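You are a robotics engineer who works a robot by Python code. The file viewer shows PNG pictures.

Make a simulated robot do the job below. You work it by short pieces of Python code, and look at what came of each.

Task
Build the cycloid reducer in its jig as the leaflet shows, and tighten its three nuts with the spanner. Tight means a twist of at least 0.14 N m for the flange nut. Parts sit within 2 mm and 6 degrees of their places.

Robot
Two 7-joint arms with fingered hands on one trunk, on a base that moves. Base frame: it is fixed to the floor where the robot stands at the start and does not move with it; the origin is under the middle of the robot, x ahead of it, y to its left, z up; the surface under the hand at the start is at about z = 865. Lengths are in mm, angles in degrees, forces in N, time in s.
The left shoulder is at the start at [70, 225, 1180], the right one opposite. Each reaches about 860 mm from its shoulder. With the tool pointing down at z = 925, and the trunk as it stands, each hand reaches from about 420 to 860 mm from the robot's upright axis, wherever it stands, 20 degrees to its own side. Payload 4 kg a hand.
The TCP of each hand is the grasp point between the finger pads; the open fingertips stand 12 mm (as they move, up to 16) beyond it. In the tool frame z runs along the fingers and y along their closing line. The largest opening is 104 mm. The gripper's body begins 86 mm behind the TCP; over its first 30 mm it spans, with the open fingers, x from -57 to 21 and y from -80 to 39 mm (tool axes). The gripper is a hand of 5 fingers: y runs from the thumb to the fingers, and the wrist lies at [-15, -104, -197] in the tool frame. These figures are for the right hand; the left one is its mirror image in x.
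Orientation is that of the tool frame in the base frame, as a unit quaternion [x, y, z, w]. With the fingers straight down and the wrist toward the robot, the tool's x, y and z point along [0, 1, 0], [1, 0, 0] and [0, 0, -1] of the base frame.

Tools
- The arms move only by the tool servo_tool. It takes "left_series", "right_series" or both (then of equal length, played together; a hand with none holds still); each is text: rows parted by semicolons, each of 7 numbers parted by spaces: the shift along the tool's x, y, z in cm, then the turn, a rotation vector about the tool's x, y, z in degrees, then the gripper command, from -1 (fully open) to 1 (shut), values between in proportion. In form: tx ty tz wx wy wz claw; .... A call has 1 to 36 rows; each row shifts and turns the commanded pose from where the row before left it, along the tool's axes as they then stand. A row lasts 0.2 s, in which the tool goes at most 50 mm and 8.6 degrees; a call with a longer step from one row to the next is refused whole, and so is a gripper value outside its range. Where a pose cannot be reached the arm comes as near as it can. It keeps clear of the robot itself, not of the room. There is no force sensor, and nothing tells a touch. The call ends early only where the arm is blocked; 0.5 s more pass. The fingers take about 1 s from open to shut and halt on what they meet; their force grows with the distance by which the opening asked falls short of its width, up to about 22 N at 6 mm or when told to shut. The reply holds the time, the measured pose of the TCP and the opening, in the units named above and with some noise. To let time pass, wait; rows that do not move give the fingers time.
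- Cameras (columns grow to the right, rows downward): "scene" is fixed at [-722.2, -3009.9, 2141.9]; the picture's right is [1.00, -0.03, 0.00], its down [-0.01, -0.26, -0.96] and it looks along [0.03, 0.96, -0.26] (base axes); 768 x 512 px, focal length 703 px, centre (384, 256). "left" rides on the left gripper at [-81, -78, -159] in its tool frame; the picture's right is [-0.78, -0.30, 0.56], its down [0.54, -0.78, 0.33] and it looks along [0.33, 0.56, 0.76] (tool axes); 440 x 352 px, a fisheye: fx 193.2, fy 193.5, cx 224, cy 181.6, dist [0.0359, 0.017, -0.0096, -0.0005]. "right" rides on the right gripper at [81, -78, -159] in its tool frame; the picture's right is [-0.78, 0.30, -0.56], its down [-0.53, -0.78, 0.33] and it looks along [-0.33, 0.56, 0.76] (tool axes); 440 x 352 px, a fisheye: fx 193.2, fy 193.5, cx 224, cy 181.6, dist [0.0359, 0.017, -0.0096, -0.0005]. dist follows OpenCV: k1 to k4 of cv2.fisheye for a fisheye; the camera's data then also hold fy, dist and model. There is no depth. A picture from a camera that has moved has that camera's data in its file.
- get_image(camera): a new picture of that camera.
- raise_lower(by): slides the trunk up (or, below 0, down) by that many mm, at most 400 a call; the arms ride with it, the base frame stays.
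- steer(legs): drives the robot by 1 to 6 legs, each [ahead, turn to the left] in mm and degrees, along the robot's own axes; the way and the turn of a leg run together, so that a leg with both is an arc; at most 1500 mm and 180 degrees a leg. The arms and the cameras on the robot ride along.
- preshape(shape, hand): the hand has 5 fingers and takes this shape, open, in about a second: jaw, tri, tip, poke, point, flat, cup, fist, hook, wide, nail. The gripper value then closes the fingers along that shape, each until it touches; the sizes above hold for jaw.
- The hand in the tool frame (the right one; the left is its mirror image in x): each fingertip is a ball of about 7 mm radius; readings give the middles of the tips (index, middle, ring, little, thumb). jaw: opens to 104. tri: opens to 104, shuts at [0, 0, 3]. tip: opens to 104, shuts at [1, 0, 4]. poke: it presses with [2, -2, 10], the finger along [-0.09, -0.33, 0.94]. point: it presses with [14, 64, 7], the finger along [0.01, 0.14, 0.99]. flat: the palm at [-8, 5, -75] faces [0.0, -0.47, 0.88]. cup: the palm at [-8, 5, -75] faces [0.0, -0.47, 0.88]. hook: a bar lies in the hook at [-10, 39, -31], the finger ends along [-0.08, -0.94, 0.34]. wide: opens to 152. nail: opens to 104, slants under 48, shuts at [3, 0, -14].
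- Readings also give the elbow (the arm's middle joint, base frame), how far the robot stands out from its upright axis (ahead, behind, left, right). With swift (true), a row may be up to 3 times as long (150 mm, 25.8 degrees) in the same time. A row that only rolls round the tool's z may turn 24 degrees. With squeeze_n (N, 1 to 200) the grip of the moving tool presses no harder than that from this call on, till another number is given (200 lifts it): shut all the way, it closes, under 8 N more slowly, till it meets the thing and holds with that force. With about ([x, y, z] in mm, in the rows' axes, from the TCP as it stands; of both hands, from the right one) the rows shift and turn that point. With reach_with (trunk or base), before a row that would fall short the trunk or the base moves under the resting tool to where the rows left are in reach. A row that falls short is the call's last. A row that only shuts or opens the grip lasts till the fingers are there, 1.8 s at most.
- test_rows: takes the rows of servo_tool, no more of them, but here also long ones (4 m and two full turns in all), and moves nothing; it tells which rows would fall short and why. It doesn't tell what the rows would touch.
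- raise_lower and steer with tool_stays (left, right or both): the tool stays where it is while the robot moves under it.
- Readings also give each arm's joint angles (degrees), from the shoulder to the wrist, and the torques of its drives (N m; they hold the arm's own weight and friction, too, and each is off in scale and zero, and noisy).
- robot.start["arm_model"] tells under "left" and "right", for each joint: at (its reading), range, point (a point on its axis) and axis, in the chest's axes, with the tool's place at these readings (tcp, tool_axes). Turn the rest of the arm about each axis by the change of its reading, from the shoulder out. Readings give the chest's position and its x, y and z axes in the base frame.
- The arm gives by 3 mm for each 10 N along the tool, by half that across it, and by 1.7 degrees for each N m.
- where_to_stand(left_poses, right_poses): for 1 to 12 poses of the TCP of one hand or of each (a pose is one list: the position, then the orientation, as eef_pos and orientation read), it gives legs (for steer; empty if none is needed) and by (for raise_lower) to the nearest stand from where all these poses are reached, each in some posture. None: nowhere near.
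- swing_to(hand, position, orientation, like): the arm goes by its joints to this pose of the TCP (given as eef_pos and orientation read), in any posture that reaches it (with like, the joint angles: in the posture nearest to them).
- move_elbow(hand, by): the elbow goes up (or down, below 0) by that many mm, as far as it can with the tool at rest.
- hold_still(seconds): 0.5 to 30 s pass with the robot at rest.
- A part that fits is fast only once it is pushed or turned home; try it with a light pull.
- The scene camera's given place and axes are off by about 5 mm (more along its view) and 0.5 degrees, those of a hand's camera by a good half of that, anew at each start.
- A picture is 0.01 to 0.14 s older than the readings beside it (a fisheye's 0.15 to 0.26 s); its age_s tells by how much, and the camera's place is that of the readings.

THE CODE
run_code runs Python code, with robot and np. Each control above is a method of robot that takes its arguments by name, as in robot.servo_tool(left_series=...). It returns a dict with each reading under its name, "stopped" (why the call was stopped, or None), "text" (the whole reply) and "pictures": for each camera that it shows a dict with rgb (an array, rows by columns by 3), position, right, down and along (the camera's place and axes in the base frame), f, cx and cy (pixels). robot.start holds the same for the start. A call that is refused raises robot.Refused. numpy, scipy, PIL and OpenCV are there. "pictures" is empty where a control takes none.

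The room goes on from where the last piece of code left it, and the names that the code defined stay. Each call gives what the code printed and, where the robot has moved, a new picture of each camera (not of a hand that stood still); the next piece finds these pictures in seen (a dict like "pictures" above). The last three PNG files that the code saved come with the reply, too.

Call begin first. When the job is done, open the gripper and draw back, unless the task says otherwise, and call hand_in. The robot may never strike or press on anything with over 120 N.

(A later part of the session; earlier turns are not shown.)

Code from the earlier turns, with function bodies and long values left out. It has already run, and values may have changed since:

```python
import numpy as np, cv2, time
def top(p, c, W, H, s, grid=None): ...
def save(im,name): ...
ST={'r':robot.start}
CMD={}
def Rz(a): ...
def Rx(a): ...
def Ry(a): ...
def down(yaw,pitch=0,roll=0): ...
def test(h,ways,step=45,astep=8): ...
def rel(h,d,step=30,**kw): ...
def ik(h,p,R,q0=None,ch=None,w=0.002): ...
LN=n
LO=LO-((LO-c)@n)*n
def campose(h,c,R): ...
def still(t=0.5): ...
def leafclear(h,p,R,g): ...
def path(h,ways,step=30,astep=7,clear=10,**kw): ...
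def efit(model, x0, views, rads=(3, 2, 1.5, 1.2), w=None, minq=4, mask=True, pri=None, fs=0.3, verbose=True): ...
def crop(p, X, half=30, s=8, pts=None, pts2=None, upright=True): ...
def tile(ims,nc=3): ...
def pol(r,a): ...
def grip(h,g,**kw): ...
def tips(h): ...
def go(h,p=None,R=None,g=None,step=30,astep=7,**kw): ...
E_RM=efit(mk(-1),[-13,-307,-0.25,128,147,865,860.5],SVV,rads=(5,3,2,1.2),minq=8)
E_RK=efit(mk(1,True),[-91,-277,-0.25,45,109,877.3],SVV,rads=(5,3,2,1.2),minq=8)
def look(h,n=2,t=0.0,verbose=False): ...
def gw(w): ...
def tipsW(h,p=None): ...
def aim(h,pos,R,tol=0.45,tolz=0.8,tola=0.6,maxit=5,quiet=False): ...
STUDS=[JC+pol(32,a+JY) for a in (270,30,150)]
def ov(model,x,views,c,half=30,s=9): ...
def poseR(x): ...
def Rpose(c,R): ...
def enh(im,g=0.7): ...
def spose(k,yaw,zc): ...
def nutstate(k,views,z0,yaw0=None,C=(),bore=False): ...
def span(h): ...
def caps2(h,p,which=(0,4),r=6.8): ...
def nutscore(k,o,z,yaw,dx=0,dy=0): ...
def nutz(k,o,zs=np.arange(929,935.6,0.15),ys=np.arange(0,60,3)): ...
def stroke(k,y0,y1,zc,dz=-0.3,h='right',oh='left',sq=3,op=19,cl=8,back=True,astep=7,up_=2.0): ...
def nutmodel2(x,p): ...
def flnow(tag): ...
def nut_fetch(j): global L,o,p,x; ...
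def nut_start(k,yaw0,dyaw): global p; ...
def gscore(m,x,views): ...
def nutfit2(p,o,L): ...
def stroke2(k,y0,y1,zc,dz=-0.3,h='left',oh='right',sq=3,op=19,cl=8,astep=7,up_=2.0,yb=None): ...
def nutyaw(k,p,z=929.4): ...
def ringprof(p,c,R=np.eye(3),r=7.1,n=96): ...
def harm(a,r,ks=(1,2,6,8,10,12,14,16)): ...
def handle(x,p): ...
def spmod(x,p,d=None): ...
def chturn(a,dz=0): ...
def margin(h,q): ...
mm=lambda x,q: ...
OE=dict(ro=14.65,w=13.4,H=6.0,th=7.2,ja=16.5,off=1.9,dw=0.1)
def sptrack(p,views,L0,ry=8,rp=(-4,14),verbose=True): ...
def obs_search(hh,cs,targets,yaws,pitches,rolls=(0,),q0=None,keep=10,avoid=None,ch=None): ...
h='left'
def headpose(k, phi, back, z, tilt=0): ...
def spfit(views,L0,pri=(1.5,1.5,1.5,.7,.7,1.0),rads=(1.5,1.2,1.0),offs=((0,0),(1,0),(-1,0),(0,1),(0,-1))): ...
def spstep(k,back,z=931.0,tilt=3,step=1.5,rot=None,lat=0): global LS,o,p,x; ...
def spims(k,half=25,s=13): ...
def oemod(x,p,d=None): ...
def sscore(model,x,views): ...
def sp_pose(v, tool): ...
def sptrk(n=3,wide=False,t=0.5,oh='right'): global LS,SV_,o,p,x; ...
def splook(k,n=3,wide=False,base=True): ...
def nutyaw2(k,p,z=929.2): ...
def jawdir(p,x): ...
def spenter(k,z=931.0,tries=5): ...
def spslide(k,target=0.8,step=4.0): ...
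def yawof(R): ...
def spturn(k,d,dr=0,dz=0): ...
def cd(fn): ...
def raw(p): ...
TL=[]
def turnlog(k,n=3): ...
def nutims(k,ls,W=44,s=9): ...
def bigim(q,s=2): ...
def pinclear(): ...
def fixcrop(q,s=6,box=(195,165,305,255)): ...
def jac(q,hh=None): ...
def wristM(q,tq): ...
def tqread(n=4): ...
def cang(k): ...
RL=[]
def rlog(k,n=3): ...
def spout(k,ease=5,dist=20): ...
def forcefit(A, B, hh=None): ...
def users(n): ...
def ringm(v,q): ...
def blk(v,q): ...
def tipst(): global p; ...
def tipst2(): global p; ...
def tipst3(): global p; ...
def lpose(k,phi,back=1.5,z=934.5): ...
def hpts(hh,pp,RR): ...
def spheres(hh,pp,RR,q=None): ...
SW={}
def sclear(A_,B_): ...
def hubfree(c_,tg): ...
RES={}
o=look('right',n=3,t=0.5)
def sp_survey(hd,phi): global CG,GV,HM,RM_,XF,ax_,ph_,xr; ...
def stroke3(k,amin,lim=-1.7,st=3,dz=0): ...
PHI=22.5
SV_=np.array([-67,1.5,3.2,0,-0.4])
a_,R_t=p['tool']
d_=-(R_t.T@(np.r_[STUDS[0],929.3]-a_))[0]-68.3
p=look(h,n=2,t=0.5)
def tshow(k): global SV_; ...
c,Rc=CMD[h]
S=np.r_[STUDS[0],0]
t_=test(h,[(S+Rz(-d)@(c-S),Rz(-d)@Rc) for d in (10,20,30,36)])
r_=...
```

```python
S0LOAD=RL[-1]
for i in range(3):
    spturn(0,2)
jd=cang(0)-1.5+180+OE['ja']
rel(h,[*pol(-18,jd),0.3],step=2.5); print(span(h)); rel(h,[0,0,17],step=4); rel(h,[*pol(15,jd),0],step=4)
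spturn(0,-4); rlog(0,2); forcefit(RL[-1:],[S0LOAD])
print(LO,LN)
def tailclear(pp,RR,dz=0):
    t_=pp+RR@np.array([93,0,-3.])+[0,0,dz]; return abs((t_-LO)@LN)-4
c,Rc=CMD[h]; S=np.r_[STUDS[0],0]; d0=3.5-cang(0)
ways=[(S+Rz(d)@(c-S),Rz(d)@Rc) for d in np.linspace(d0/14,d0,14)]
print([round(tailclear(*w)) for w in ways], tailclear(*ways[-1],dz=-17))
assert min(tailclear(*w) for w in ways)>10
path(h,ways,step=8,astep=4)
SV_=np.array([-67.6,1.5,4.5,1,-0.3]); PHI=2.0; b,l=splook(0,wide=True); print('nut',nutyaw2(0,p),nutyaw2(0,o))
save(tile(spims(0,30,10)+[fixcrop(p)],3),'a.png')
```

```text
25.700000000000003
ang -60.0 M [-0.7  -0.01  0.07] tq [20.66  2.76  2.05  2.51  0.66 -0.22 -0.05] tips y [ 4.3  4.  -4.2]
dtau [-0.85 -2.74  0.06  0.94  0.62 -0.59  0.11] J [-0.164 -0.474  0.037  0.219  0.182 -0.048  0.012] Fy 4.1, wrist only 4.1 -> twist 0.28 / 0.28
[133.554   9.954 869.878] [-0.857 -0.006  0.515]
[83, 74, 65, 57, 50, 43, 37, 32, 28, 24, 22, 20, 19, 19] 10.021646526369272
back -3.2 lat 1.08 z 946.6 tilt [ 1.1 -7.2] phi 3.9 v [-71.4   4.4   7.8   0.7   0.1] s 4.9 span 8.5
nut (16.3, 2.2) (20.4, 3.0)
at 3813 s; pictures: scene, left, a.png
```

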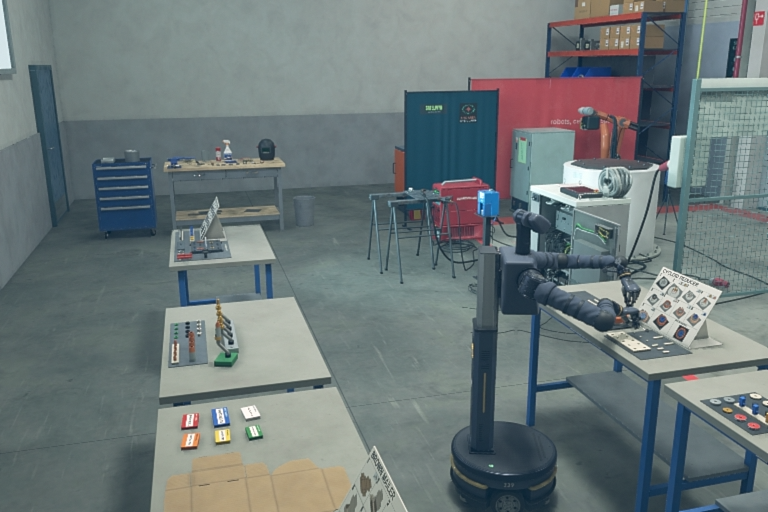

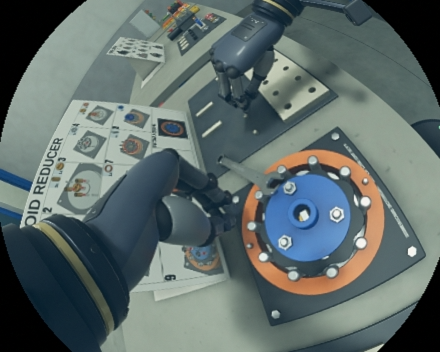

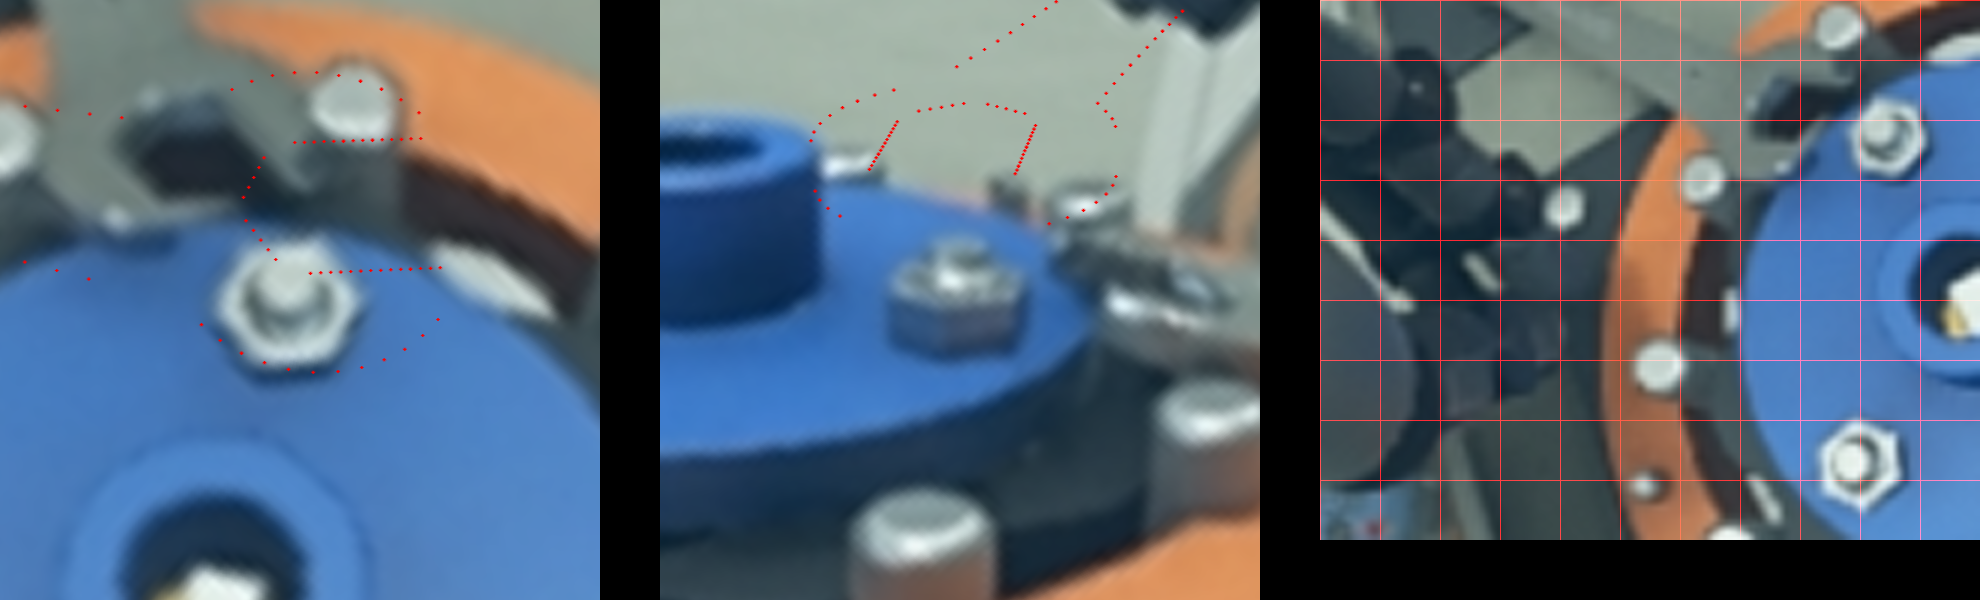

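```python
rel(h,[0,0,25],step=8)
GV=[look(h,n=3,t=0.5)]
for cpos,yw in (([-20,-30,1130],-60),([-50,-40,1130],-20)):
    pp_,RR_=campose(h,cpos,down(yw)); print(np.round(pp_),sclear(spheres(h,pp_,RR_),spheres('right',*CMD['right'])),leafclear(h,pp_,RR_,1))
    path(h,[(pp_,RR_)],step=20); GV.append(look(h,n=3,t=0.5))
o=look('right',n=3)
save(tile([bigim(GV[1]),bigim(GV[2]),bigim(GV[0]),bigim(o)],2),'a.png')
save(tile([enh(top(q,np.array([40,-100,895.]),200,220,3.5,grid=20)) for q in GV[1:]],2),'b.png')
```

```text
[ 89. -57. 971.] 132.58764629417223 38.9009620795378
[ 51.   9. 971.] 141.82941699085953 101.28163757652585
at 3819 s; pictures: scene, left, a.png, b.png
```

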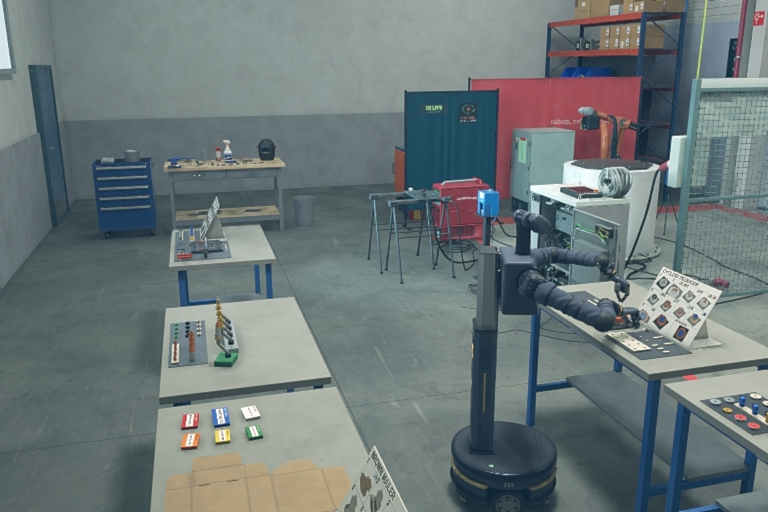

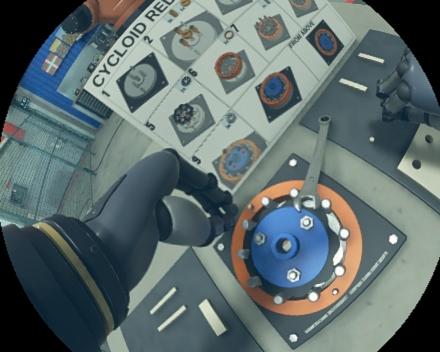

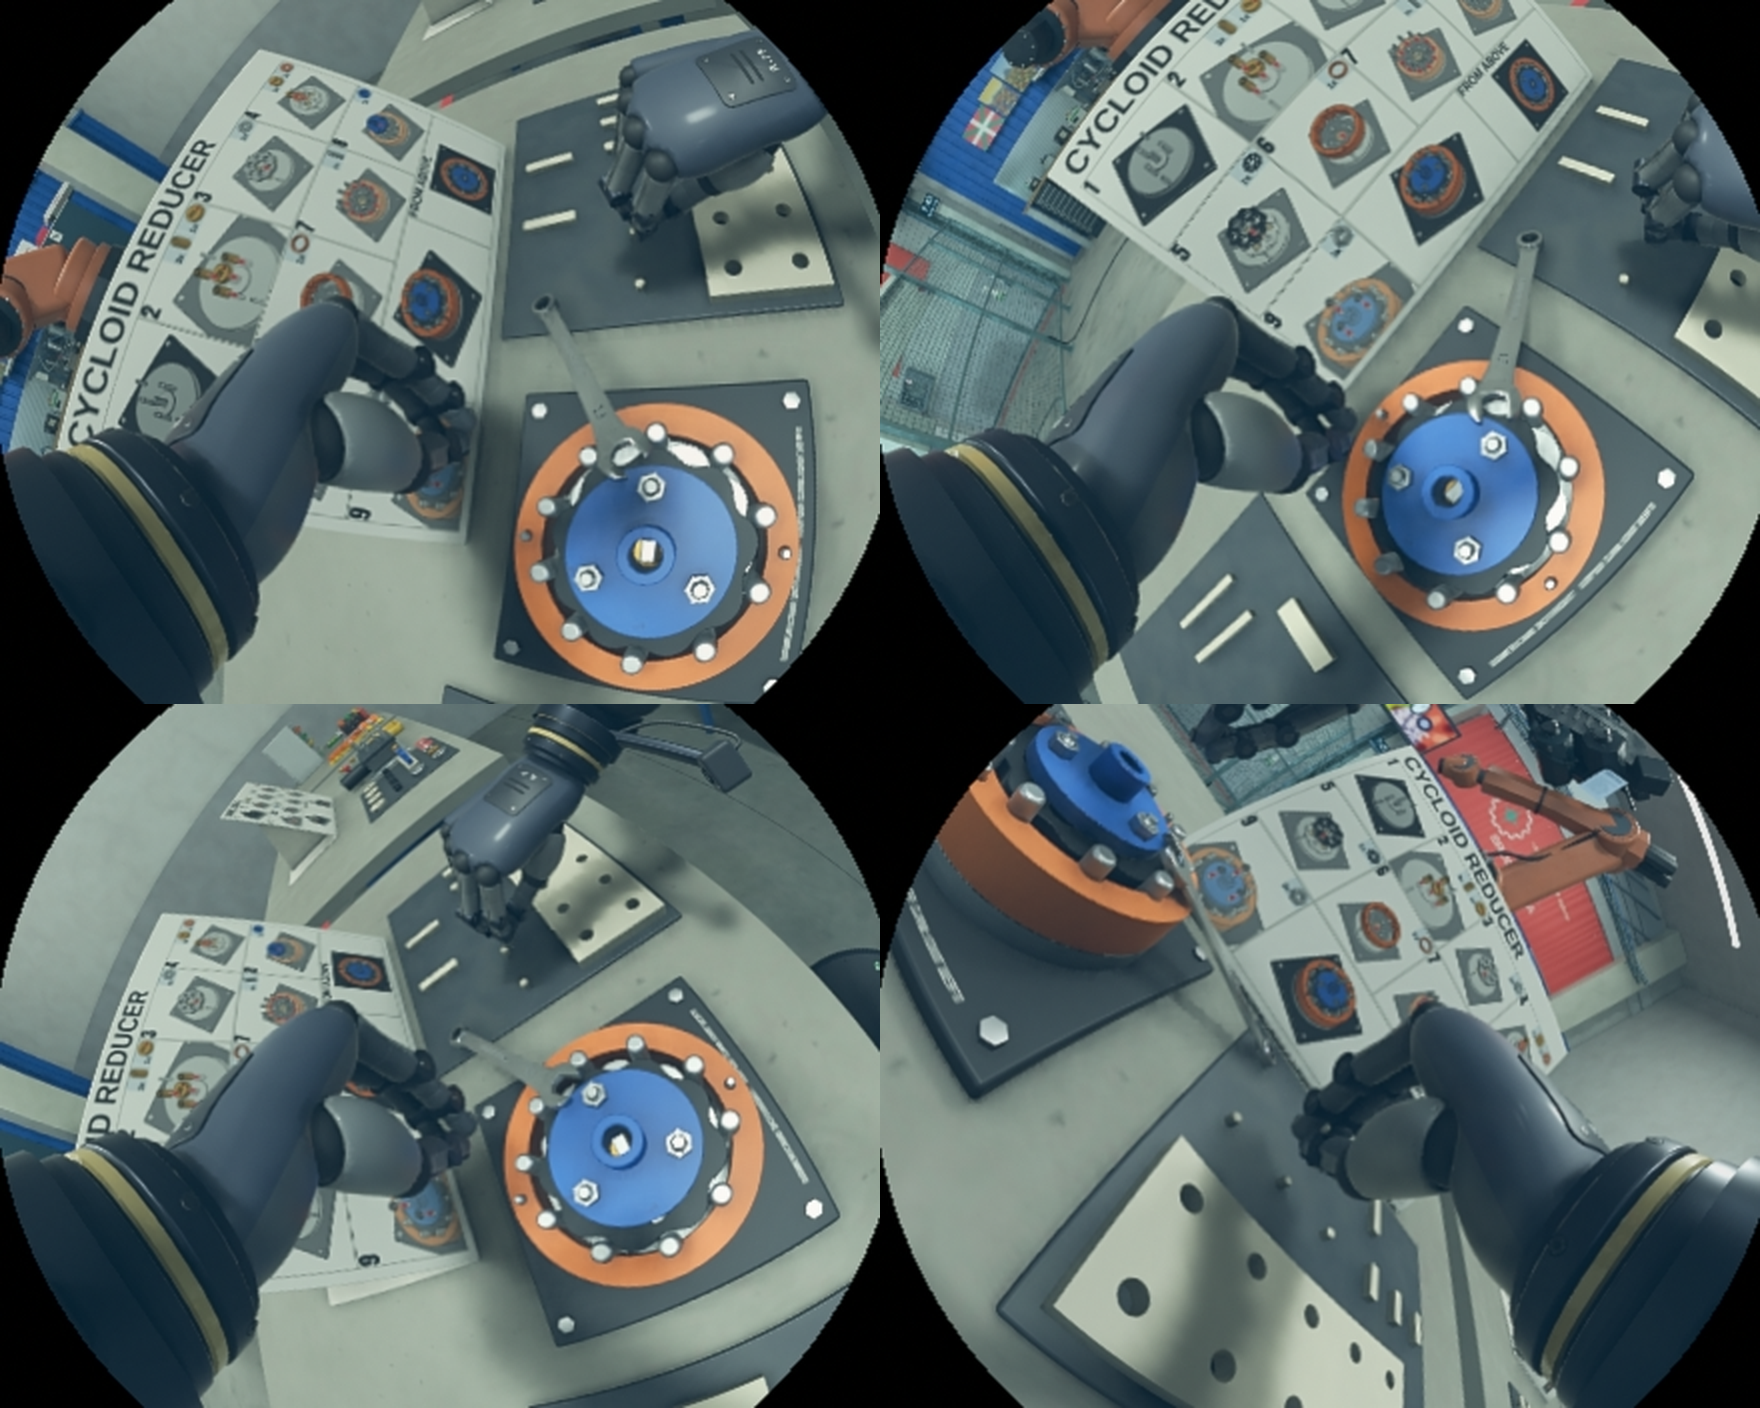

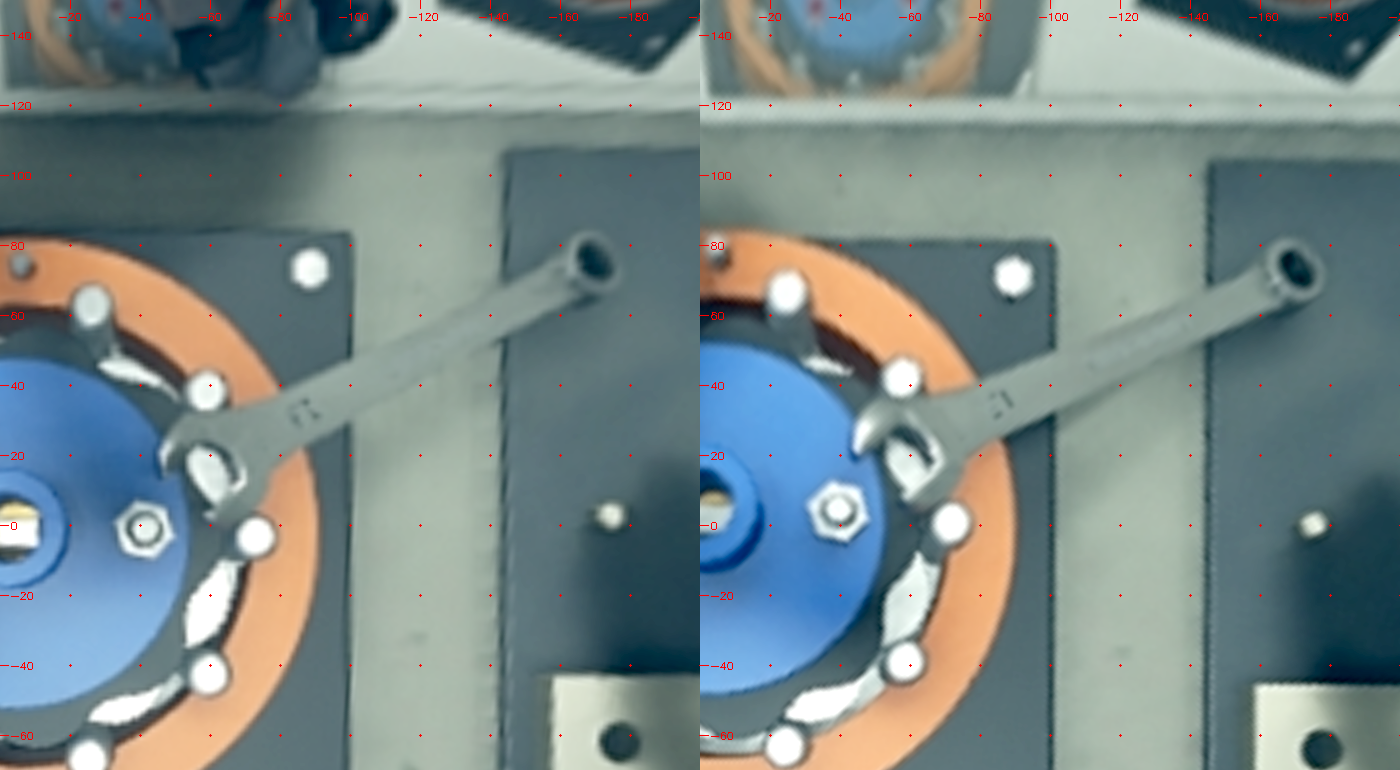

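```python
vs=GV+[o]
best=None
for hx,hy,hz in ((15,-59,928),(13,-58,930),(16,-61,926)):
  for ro in (0,10,-10):
    xx=efit(oemod,Rpose(np.array([hx,hy,hz],float),Rz(-61)@Ry(22)@Rx(ro)),GV,rads=(2.5,1.5,1.0),mask=False,pri=(4,4,4,5,5,3),minq=3,verbose=False); s_=sscore(oemod,xx,GV); print(np.round(xx,1),round(s_,1))
    if best is None or s_>best[0]: best=(s_,xx)
XF=best[1]; RF=poseR(XF); print(np.round(RF,3))
best=None
for dd in ((0,0,0),(3,0,0),(-3,0,0),(0,3,0),(0,-3,0),(3,-3,0)):
    xx=efit(spmod,Rpose(np.array([85,-180,876.])+dd,RF@Rz(180)),GV,rads=(2.5,1.5,1.0),mask=False,pri=(4,4,3,2,2,2),minq=3,verbose=False)
    s_=sscore(lambda x_,q:(*spmod(x_,q)[:2],np.zeros((len(spmod(x_,q)[0]),3)),spmod(x_,q)[3]),xx,GV); print(np.round(xx,1),round(s_,1))
    if best is None or s_>best[0]: best=(s_,xx)
xr=best[1]; print(XF[:3]+RF@[150,1.9,1.4])
save(tile(ov(oemod,XF,vs,XF[:3]+RF@[15,0,0],35,6.5)+ov(spmod,xr,vs,xr[:3]-RF@[15,0,0],35,6.5),4),'a.png')
```

```text
[ 12.8 -59.5 927.5  17.1   6.9 -62.3] 9.5
[ 13.  -59.7 927.7  18.8   5.1 -63.2] 9.5
[ 12.8 -59.5 927.6  16.8   7.4 -62.2] 9.6
[ 12.7 -59.4 927.4  16.2   7.3 -62. ] 9.6
[ 12.7 -59.4 927.6  17.2   6.1 -62.4] 9.6
[ 12.1 -58.6 927.5  14.    9.7 -61. ] 9.7
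[ 12.8 -59.5 927.5  16.9   7.  -62.3] 9.6
[ 13.  -59.8 927.6  19.    4.7 -63.2] 9.4
[ 12.8 -59.5 927.6  16.5   7.7 -62.1] 9.6
[[ 0.459  0.872  0.167]
 [-0.839  0.488 -0.24 ]
 [-0.291 -0.03   0.956]]
[  82.5 -180.3  877.1   20.1   14.1  117.3] 13.2
[  85.3 -178.1  876.4   18.5   14.   119. ] 11.5
[  82.4 -180.4  877.1   20.6   14.7  119.1] 13.4
[  85.  -177.7  876.8   18.5   14.9  118.9] 11.6
[  82.6 -180.5  876.8   20.4   14.8  118.7] 13.4
[  88.4 -185.8  867.1   14.4   11.3  119. ] 11.8
[  82.912 -183.903  885.08 ]
at 3819 s; pictures: a.png
```

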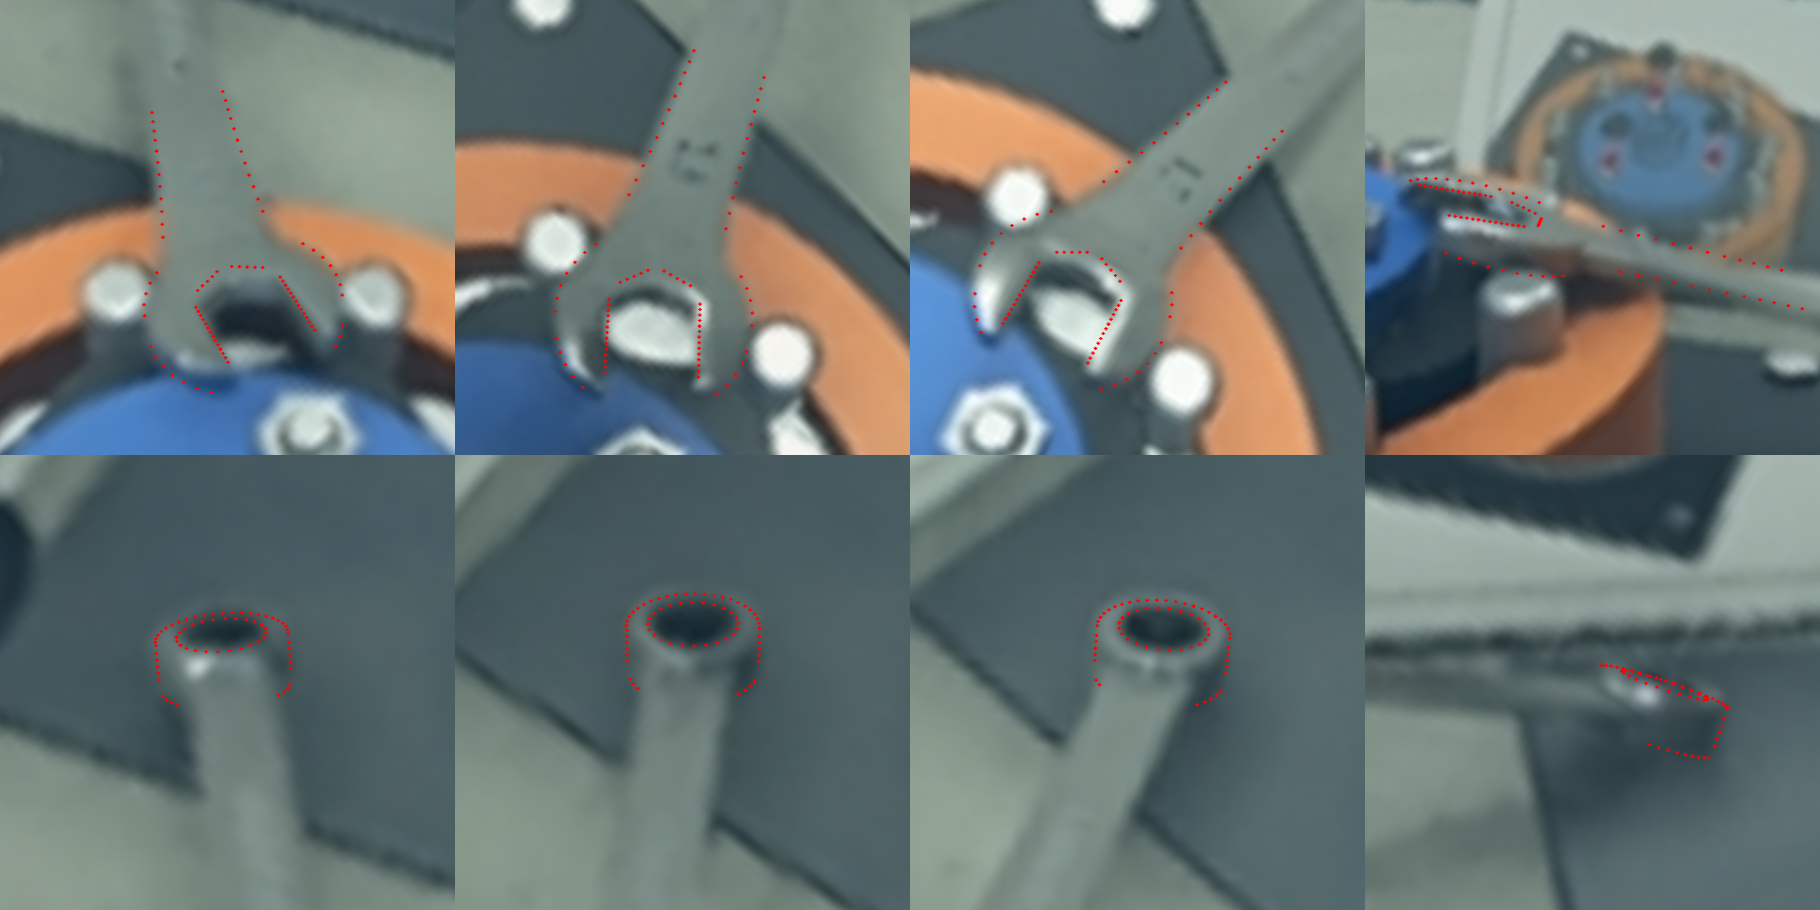

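```python
def fullmod(x_,q):
    A_=oemod(x_,q); R_=poseR(x_); xr_=Rpose(x_[:3]+R_@[150,1.9,1.4],R_@Rz(180)); B_=spmod(xr_,q)
    return np.vstack([A_[0],B_[0]]),np.vstack([A_[1],B_[1]]),np.vstack([A_[2],np.zeros((len(B_[0]),3))]),np.r_[A_[3],B_[3]]
XF=efit(fullmod,Rpose(np.array([12.5,-59.3,927.5]),Rz(-60.7)@Ry(20.3)),vs,rads=(1.5,1.2,1.0),mask=False,pri=(2,2,2,3,3,3),minq=3,verbose=False); RF=poseR(XF); print(np.round(XF,1),np.round(RF,3))
CG=XF[:3]+RF@[68.5,1.9,-3]; print('CG',CG,'ring',XF[:3]+RF@[150,1.9,1.4],'roll',np.degrees(np.arcsin(RF[2,1])))
RLh=np.c_[RF[:,0],-RF[:,1],-RF[:,2]]; RRh=np.c_[-RF[:,0],RF[:,1],-RF[:,2]]
for hh,R_ in (('left',RLh),('right',RRh)):
    t_=CG-R_@[0,-0.4,3.3]; q0=np.array([78.4,14.4,-68.7,40.4,105.5,-104.8,-106.6]) if hh=='left' else None
    q_,e_=ik(hh,t_,R_,q0); print(hh,np.round(t_),q_,e_,margin(hh,q_),leafclear(hh,t_,R_,0.6),np.round(spheres(hh,t_,R_)[5:7]))
    print(robot.where_to_stand.__doc__ if False else '')
hp_=np.array([XF[:3]+RF@[s_,1.9+sg*5.8,-3+dz] for s_ in range(50,100,5) for sg in (1,-1) for dz in (-1.8,1.8)])
save(tile([crop(q,CG,30,10,pts=hp_) for q in vs],2),'a.png')
```

```text
[ 12.2 -58.7 927.4  17.   10.9 -60.6] [[ 0.458  0.869  0.187]
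 [-0.819  0.495 -0.291]
 [-0.345 -0.02   0.938]]
CG [  44.719 -112.989  900.889] ring [  82.898 -181.023  876.903] roll -1.150541738031394
left [  45. -114.  904.] [  82.6   -3.9  -92.4    7.2  116.3 -111.8 -110.2] 45.24 3.0 70.98301693288519 [[ 179. -132. 1082.   55.]
 [ 105.  -55. 1080.   32.]]

right [  46. -114.  904.] [ 71.4   4.3 -71.   53.6  86.  -57.3  -1.8] 0.0 27.0 42.749618343952086 [[  -1. -235. 1086.   55.]
 [ -29. -132. 1083.   32.]]
at 3819 s; pictures: a.png
```

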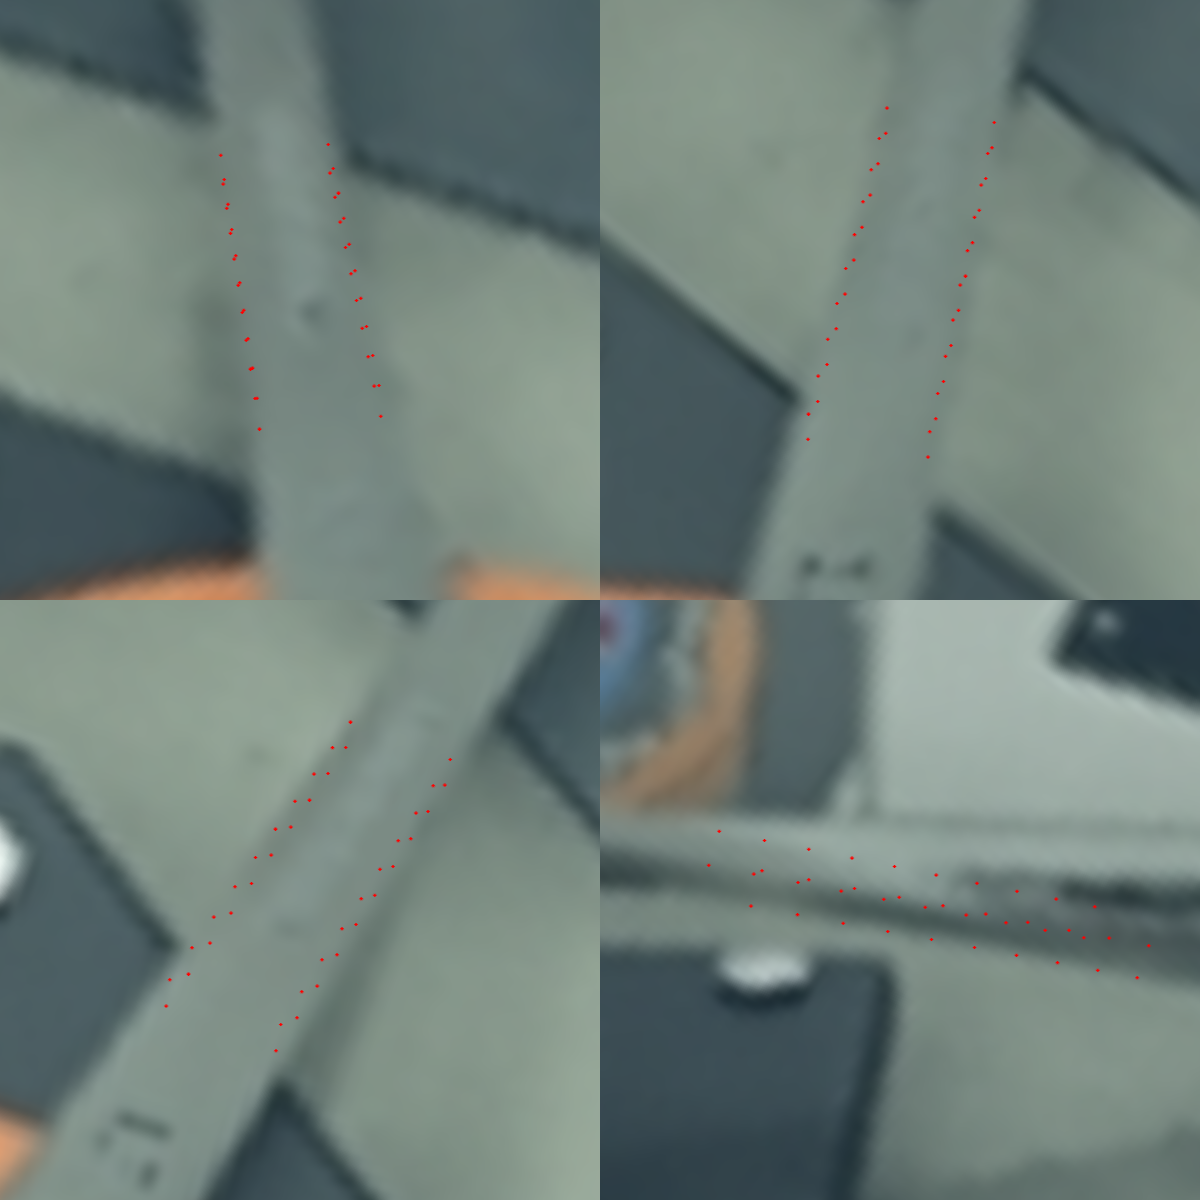

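```python
def rpose(k,phi,back=1.5,z=931.3):
    Rl=down(phi+90,-1.2); jd=phi+180+14.5
    return np.r_[np.array(STUDS[k])-pol(back,jd)+pol(68.3,phi),z],Rl
P_=[]; q0=None
for ph in np.arange(-58,-112,-10):
    for bk in (22,1.5):
        pp_,RR_=rpose(0,ph,bk); q0,e_=ik('right',pp_,RR_,q0); P_.append(spheres('right',pp_,RR_,q0))
    print(ph,np.round(pp_),q0,e_,margin('right',q0))
t_=CG-RRh@[0,-0.4,3.3]; P_.append(spheres('right',t_,RRh,ik('right',t_,RRh)[0])); SW['r']=np.vstack(P_)
S=np.array(STUDS[0]); tg=np.array([np.r_[S,927],np.r_[S+pol(20,-44),927],CG,np.r_[S+pol(30,-100),929]])
cs=[[*(S+pol(d_,a_)),z_] for a_ in range(130,215,12) for d_ in (150,190) for z_ in (985,1015,1045)]
cs=[c_ for c_ in cs if all(hubfree(np.array(c_),t_) for t_ in tg)]; print(len(cs))
ql=np.array(ST['r']['left_joint angles'])
RES['l']=obs_search('left',cs,tg,range(-80,21,20),(-40,-25,-10),(-20,0,20),q0=ql,keep=14,avoid=lambda pp,RR:sclear(SW['r'],spheres('left',pp,RR))>25)
for r_ in RES['l']: print(r_[0],np.round(r_[1]),r_[2:7],r_[7],r_[8])
print(E_RK,E_RM)
save(enh(top(GV[1],np.array([10,-270,875.]),300,300,3,grid=20)),'a.png')
```

```text
-58 [ 33. -99. 931.] [ 76.9   6.9 -79.8  72.3  65.6 -56.9  15.4] 0.0 30.0
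-68 [  22. -105.  931.] [ 77.    8.6 -81.2  78.6  56.7 -60.6  32.1] 0.0 32.0
-78 [  11. -108.  931.] [ 78.1   9.2 -83.7  83.5  50.5 -65.4  47.9] 0.0 32.0
-88 [  -2. -110.  931.] [ 80.6   8.8 -87.8  87.1  47.3 -70.7  63. ] 0.0 32.0
-98 [ -14. -109.  931.] [ 84.3   7.2 -92.7  89.3  47.2 -75.9  77.4] 0.0 30.0
-108 [ -26. -106.  931.] [ 88.4   4.3 -97.7  90.   49.8 -80.8  90.9] 0.0 27.0
48
{'mask': 679, 'clear': 744, 'fov': 870, 'avoid': 244}
33.0 [-126.  106. 1015.] (-80, -40, 20, array([ 26.,  -8., 972.]), 67) [ 62.6  71.7 -81.5 110.7  12.4   5.4  46.7] 1051
32.0 [-101.   75. 1015.] (-60, -40, 20, array([ 81.,  21., 972.]), 129) [ 38.4  66.2 -51.7 111.7   9.2 -16.3  45.9] 1051
32.0 [-126.  106. 1045.] (-60, -40, 0, array([ 25.,   6., 973.]), 74) [ 66.6  73.9 -85.7 112.   25.8   2.1  50.8] 1057
32.0 [-126.  106. 1045.] (-40, -40, -20, array([ 20.,  11., 959.]), 74) [ 37.3  72.  -56.6 112.2  42.2  -0.4  43.1] 1030
31.0 [-101.   75. 1045.] (-60, -25, 20, array([ 73.,  34., 968.]), 120) [ 57.2  68.7 -66.5 113.2  39.9 -29.1  21.2] 1096
31.0 [-126.  106. 1045.] (-80, -40, 20, array([  26.,   -8., 1002.]), 90) [ 73.3  73.2 -88.9 112.7   2.8   4.5  60.5] 1081
31.0 [-126.  106. 1045.] (-80, -25, 20, array([ 23.,   8., 968.]), 55) [ 51.7  69.7 -60.2 113.1  83.4 -24.2 -28.2] 1096
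30.0 [-101.   75. 1045.] (-60, -40, 20, array([  81.,   21., 1002.]), 143) [ 46.4  68.8 -56.8 113.6  14.4 -18.   45.2] 1081
30.0 [-101.   75. 1045.] (-40, -40, 0, array([ 75.,  33., 973.]), 138) [ 35.8  67.9 -48.6 113.7  11.5 -20.8  60.4] 1057
30.0 [-101.   75. 1045.] (-20, -40, -20, array([ 70.,  36., 959.]), 140) [ 15.   58.4 -25.8 114.2  13.3 -23.3  62.1] 1010
28.0 [-123.   52. 1015.] (-60, -40, 20, array([ 59.,  -2., 972.]), 103) [ 38.8  64.7 -53.5 116.    3.3 -21.8  50.8] 1051
27.0 [-126.  106. 1015.] (-60, -40, 20, array([ 56.,  51., 972.]), 118) [ 26.6  72.2 -42.2 116.9   3.8 -14.1  51.9] 1051
26.0 [-101.   75. 1015.] (-40, -25, 20, array([ 77.,  96., 938.]), 178) [ 49.3  71.7 -65.1 118.1  12.7 -43.4  52. ] 1066
26.0 [-101.   75. 1045.] (-40, -10, 20, array([ 58., 112., 939.]), 173) [ 59.3  71.  -68.2 118.   36.4 -55.3  33.3] 1108
[ -90.797 -277.577   -0.291   45.31   110.117  877.478] [ -10.947 -307.773   -0.256  135.004  149.784  864.657  862.089]
at 3819 s; pictures: a.png
```

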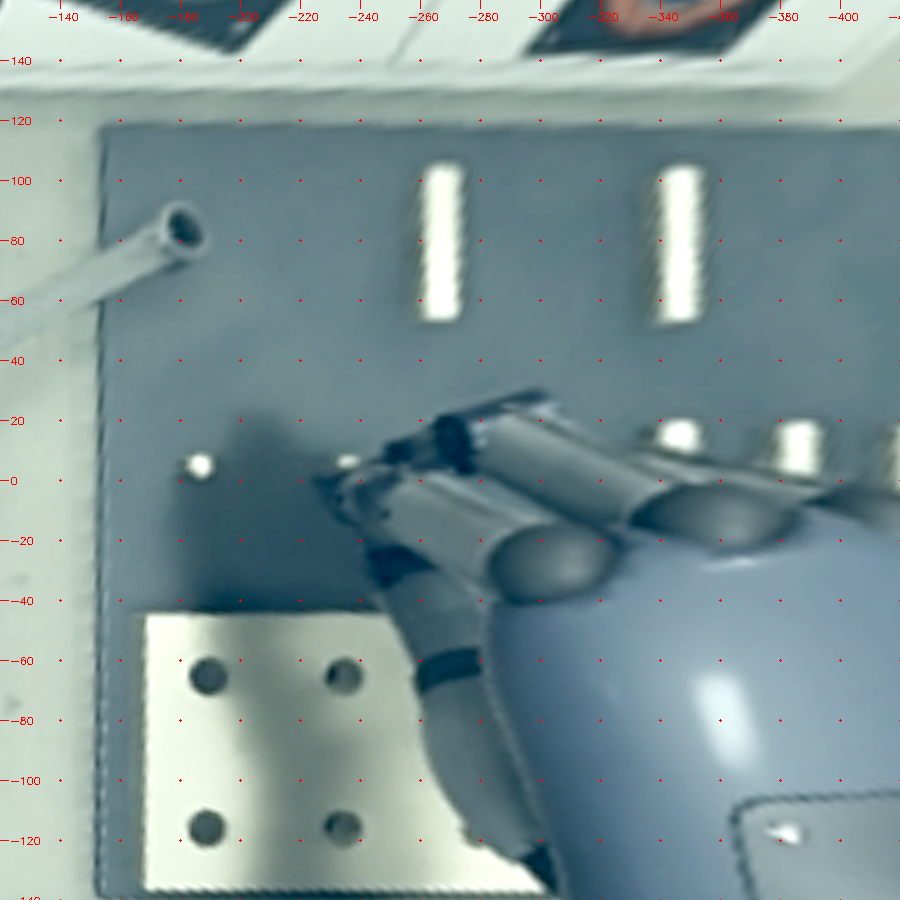

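```python
R_o=down(-60,-40,20); OBS_LS=(campose('left',[-123,52,1015],R_o)[0],R_o)
ways=[(CMD['left'][0]+[0,0,15],None),(OBS_LS[0]+[0,0,15],R_o),OBS_LS]; print(test('left',ways)[:200])
path('left',ways,step=20,astep=5)
o=look('left',n=3,t=0.5); print(o['locinfo'])
h='right'; sptrk.__defaults__=(3,False,0.5,'left')
grip(h,gw(19),squeeze_n=5); still(); T_=tips(h)[[0,1,4]]; print(T_)
XF2=efit(fullmod,XF,vs+[o],rads=(1.2,1.0),mask=False,pri=(2,2,2,3,3,3),minq=3,verbose=False); print(np.round(XF2,1),XF2[:3]+poseR(XF2)@[68.5,1.9,-3])
mid=np.array([0,(T_[:2,1].mean()+T_[2,1])/2,(T_[:2,2].mean()+T_[2,2])/2]); dzt=T_[:2,2].mean()-T_[2,2]
Rg=RRh@Rx(-np.degrees(dzt/34)); print(np.round((T_-mid)@Rg.T@RF,2))
tgt=CG-Rg@mid; up_=-Rg[:,2]
ways=[(CMD[h][0]+[0,0,45],None),(tgt+up_*60,Rg),(tgt+up_*22,Rg,None,6)]; print(test(h,ways)[:200])
path(h,ways,step=15,astep=5)
aim(h,tgt+up_*22,Rg,tol=0.6,tolz=0.8,maxit=4)
p=look(h,n=3,t=0.5); o=look('left',n=3)
save(tile([crop(q,CG,45,7,pts=np.vstack([hp_,tipsW(h,p)[[0,1,4]]])) for q in (p,o)]+ov(fullmod,XF,[p,o],XF[:3]+RF@[15,0,0],35,9),2),'a.png')
```

```text
every row is in reach
left fingertips at the last pose, as now bent (base frame): [[575.0, 327.0, 969.0], [584.0, 342.0, 973.0], [542.0, 373.0, 1023.0], [544.0, 384.0, 1029.0], [574.0, 339.0, 967.0]]
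pts 48 edges 203 med 0.11 in 0.91 d [-1.03 -1.01  0.7  -0.14 -0.26 -0.01] sd [0.12 0.15 0.15]
[[  8.1  16.    3.5]
 [ -8.9  16.    4.4]
 [  0.1 -18.3   3.4]]
[ 12.  -58.4 927.7  17.5   9.9 -60.7] [  44.553 -112.669  901.258]
[[ -8.1   17.14   0.45]
 [  8.9   17.16  -0.45]
 [ -0.1  -17.15  -0.  ]]
every row is in reach
right fingertips at the last pose, as now bent (base frame): [[600.0, 239.0, 924.0], [611.0, 227.0, 918.0], [619.0, 186.0, 968.0], [626.0, 175.0, 971.0], [581.0, 210.0, 922.0]]
aim right 0 [0.12 0.4  0.77] [-0.15  0.25  0.12]
at 3829 s; pictures: scene, right, left, a.png
```

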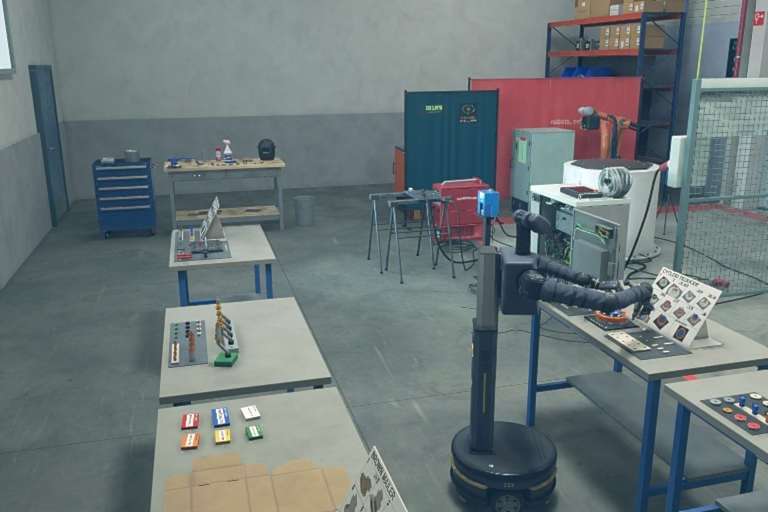

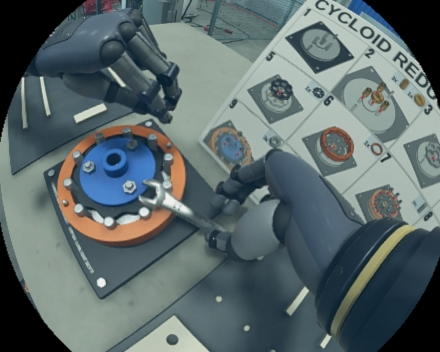

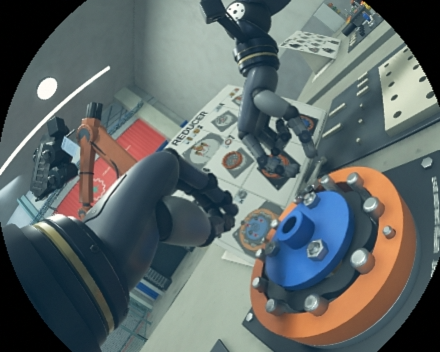

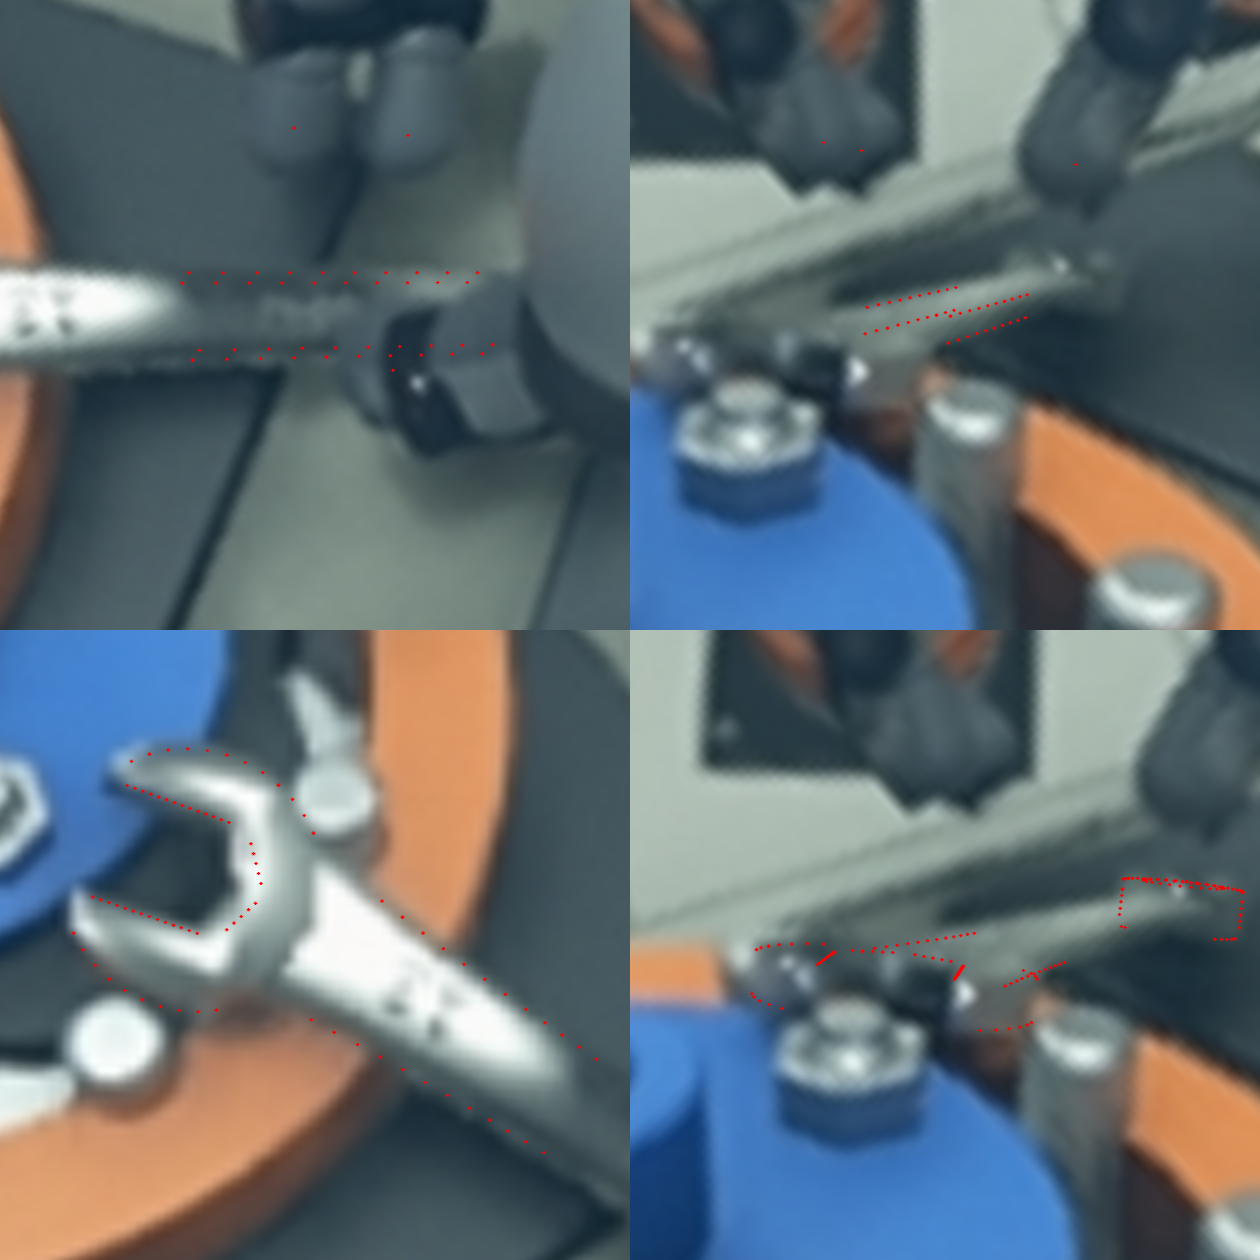

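```python
CG=0.5*(CG+XF2[:3]+poseR(XF2)@[68.5,1.9,-3]); tgt=CG-Rg@mid
def reltips():
    global p,o
    p=look(h,n=3,t=0.5); o=look('left',n=3); W_=(tipsW(h,p)[[0,1,4]]-CG)@RF; print('tips in spanner frame',np.round(W_,2).tolist()); return W_
CMD[h]=p['tool']; go(h,tgt+up_*5,Rg,step=3); W_=reltips()
for i in range(3):
    e_=np.array([W_[:,0].mean(),(W_[:2,1].mean()+W_[2,1])/2,(W_[:2,2].mean()+W_[2,2])/2+0.2])
    if abs(e_[2])<0.35 and abs(e_[1])<0.7 and abs(e_[0])<1.5: break
    rel(h,-RF@e_,step=1.5); W_=reltips()
save(tile([crop(q,CG,30,11,pts=np.vstack([hp_,tipsW(h,p)[[0,1,4]]])) for q in (p,o)],2),'a.png')
```

```text
tips in spanner frame [[-7.9, 17.0, 6.03], [9.1, 17.01, 5.13], [0.1, -17.3, 5.76]]
tips in spanner frame [[-8.64, 16.45, -0.63], [8.36, 16.47, -1.53], [-0.63, -17.85, -0.91]]
tips in spanner frame [[-7.75, 17.23, -0.39], [9.25, 17.24, -1.29], [0.25, -17.07, -0.65]]
tips in spanner frame [[-8.06, 17.53, 0.41], [8.94, 17.54, -0.49], [-0.05, -16.77, 0.14]]
at 3835 s; pictures: scene, right, a.png
```

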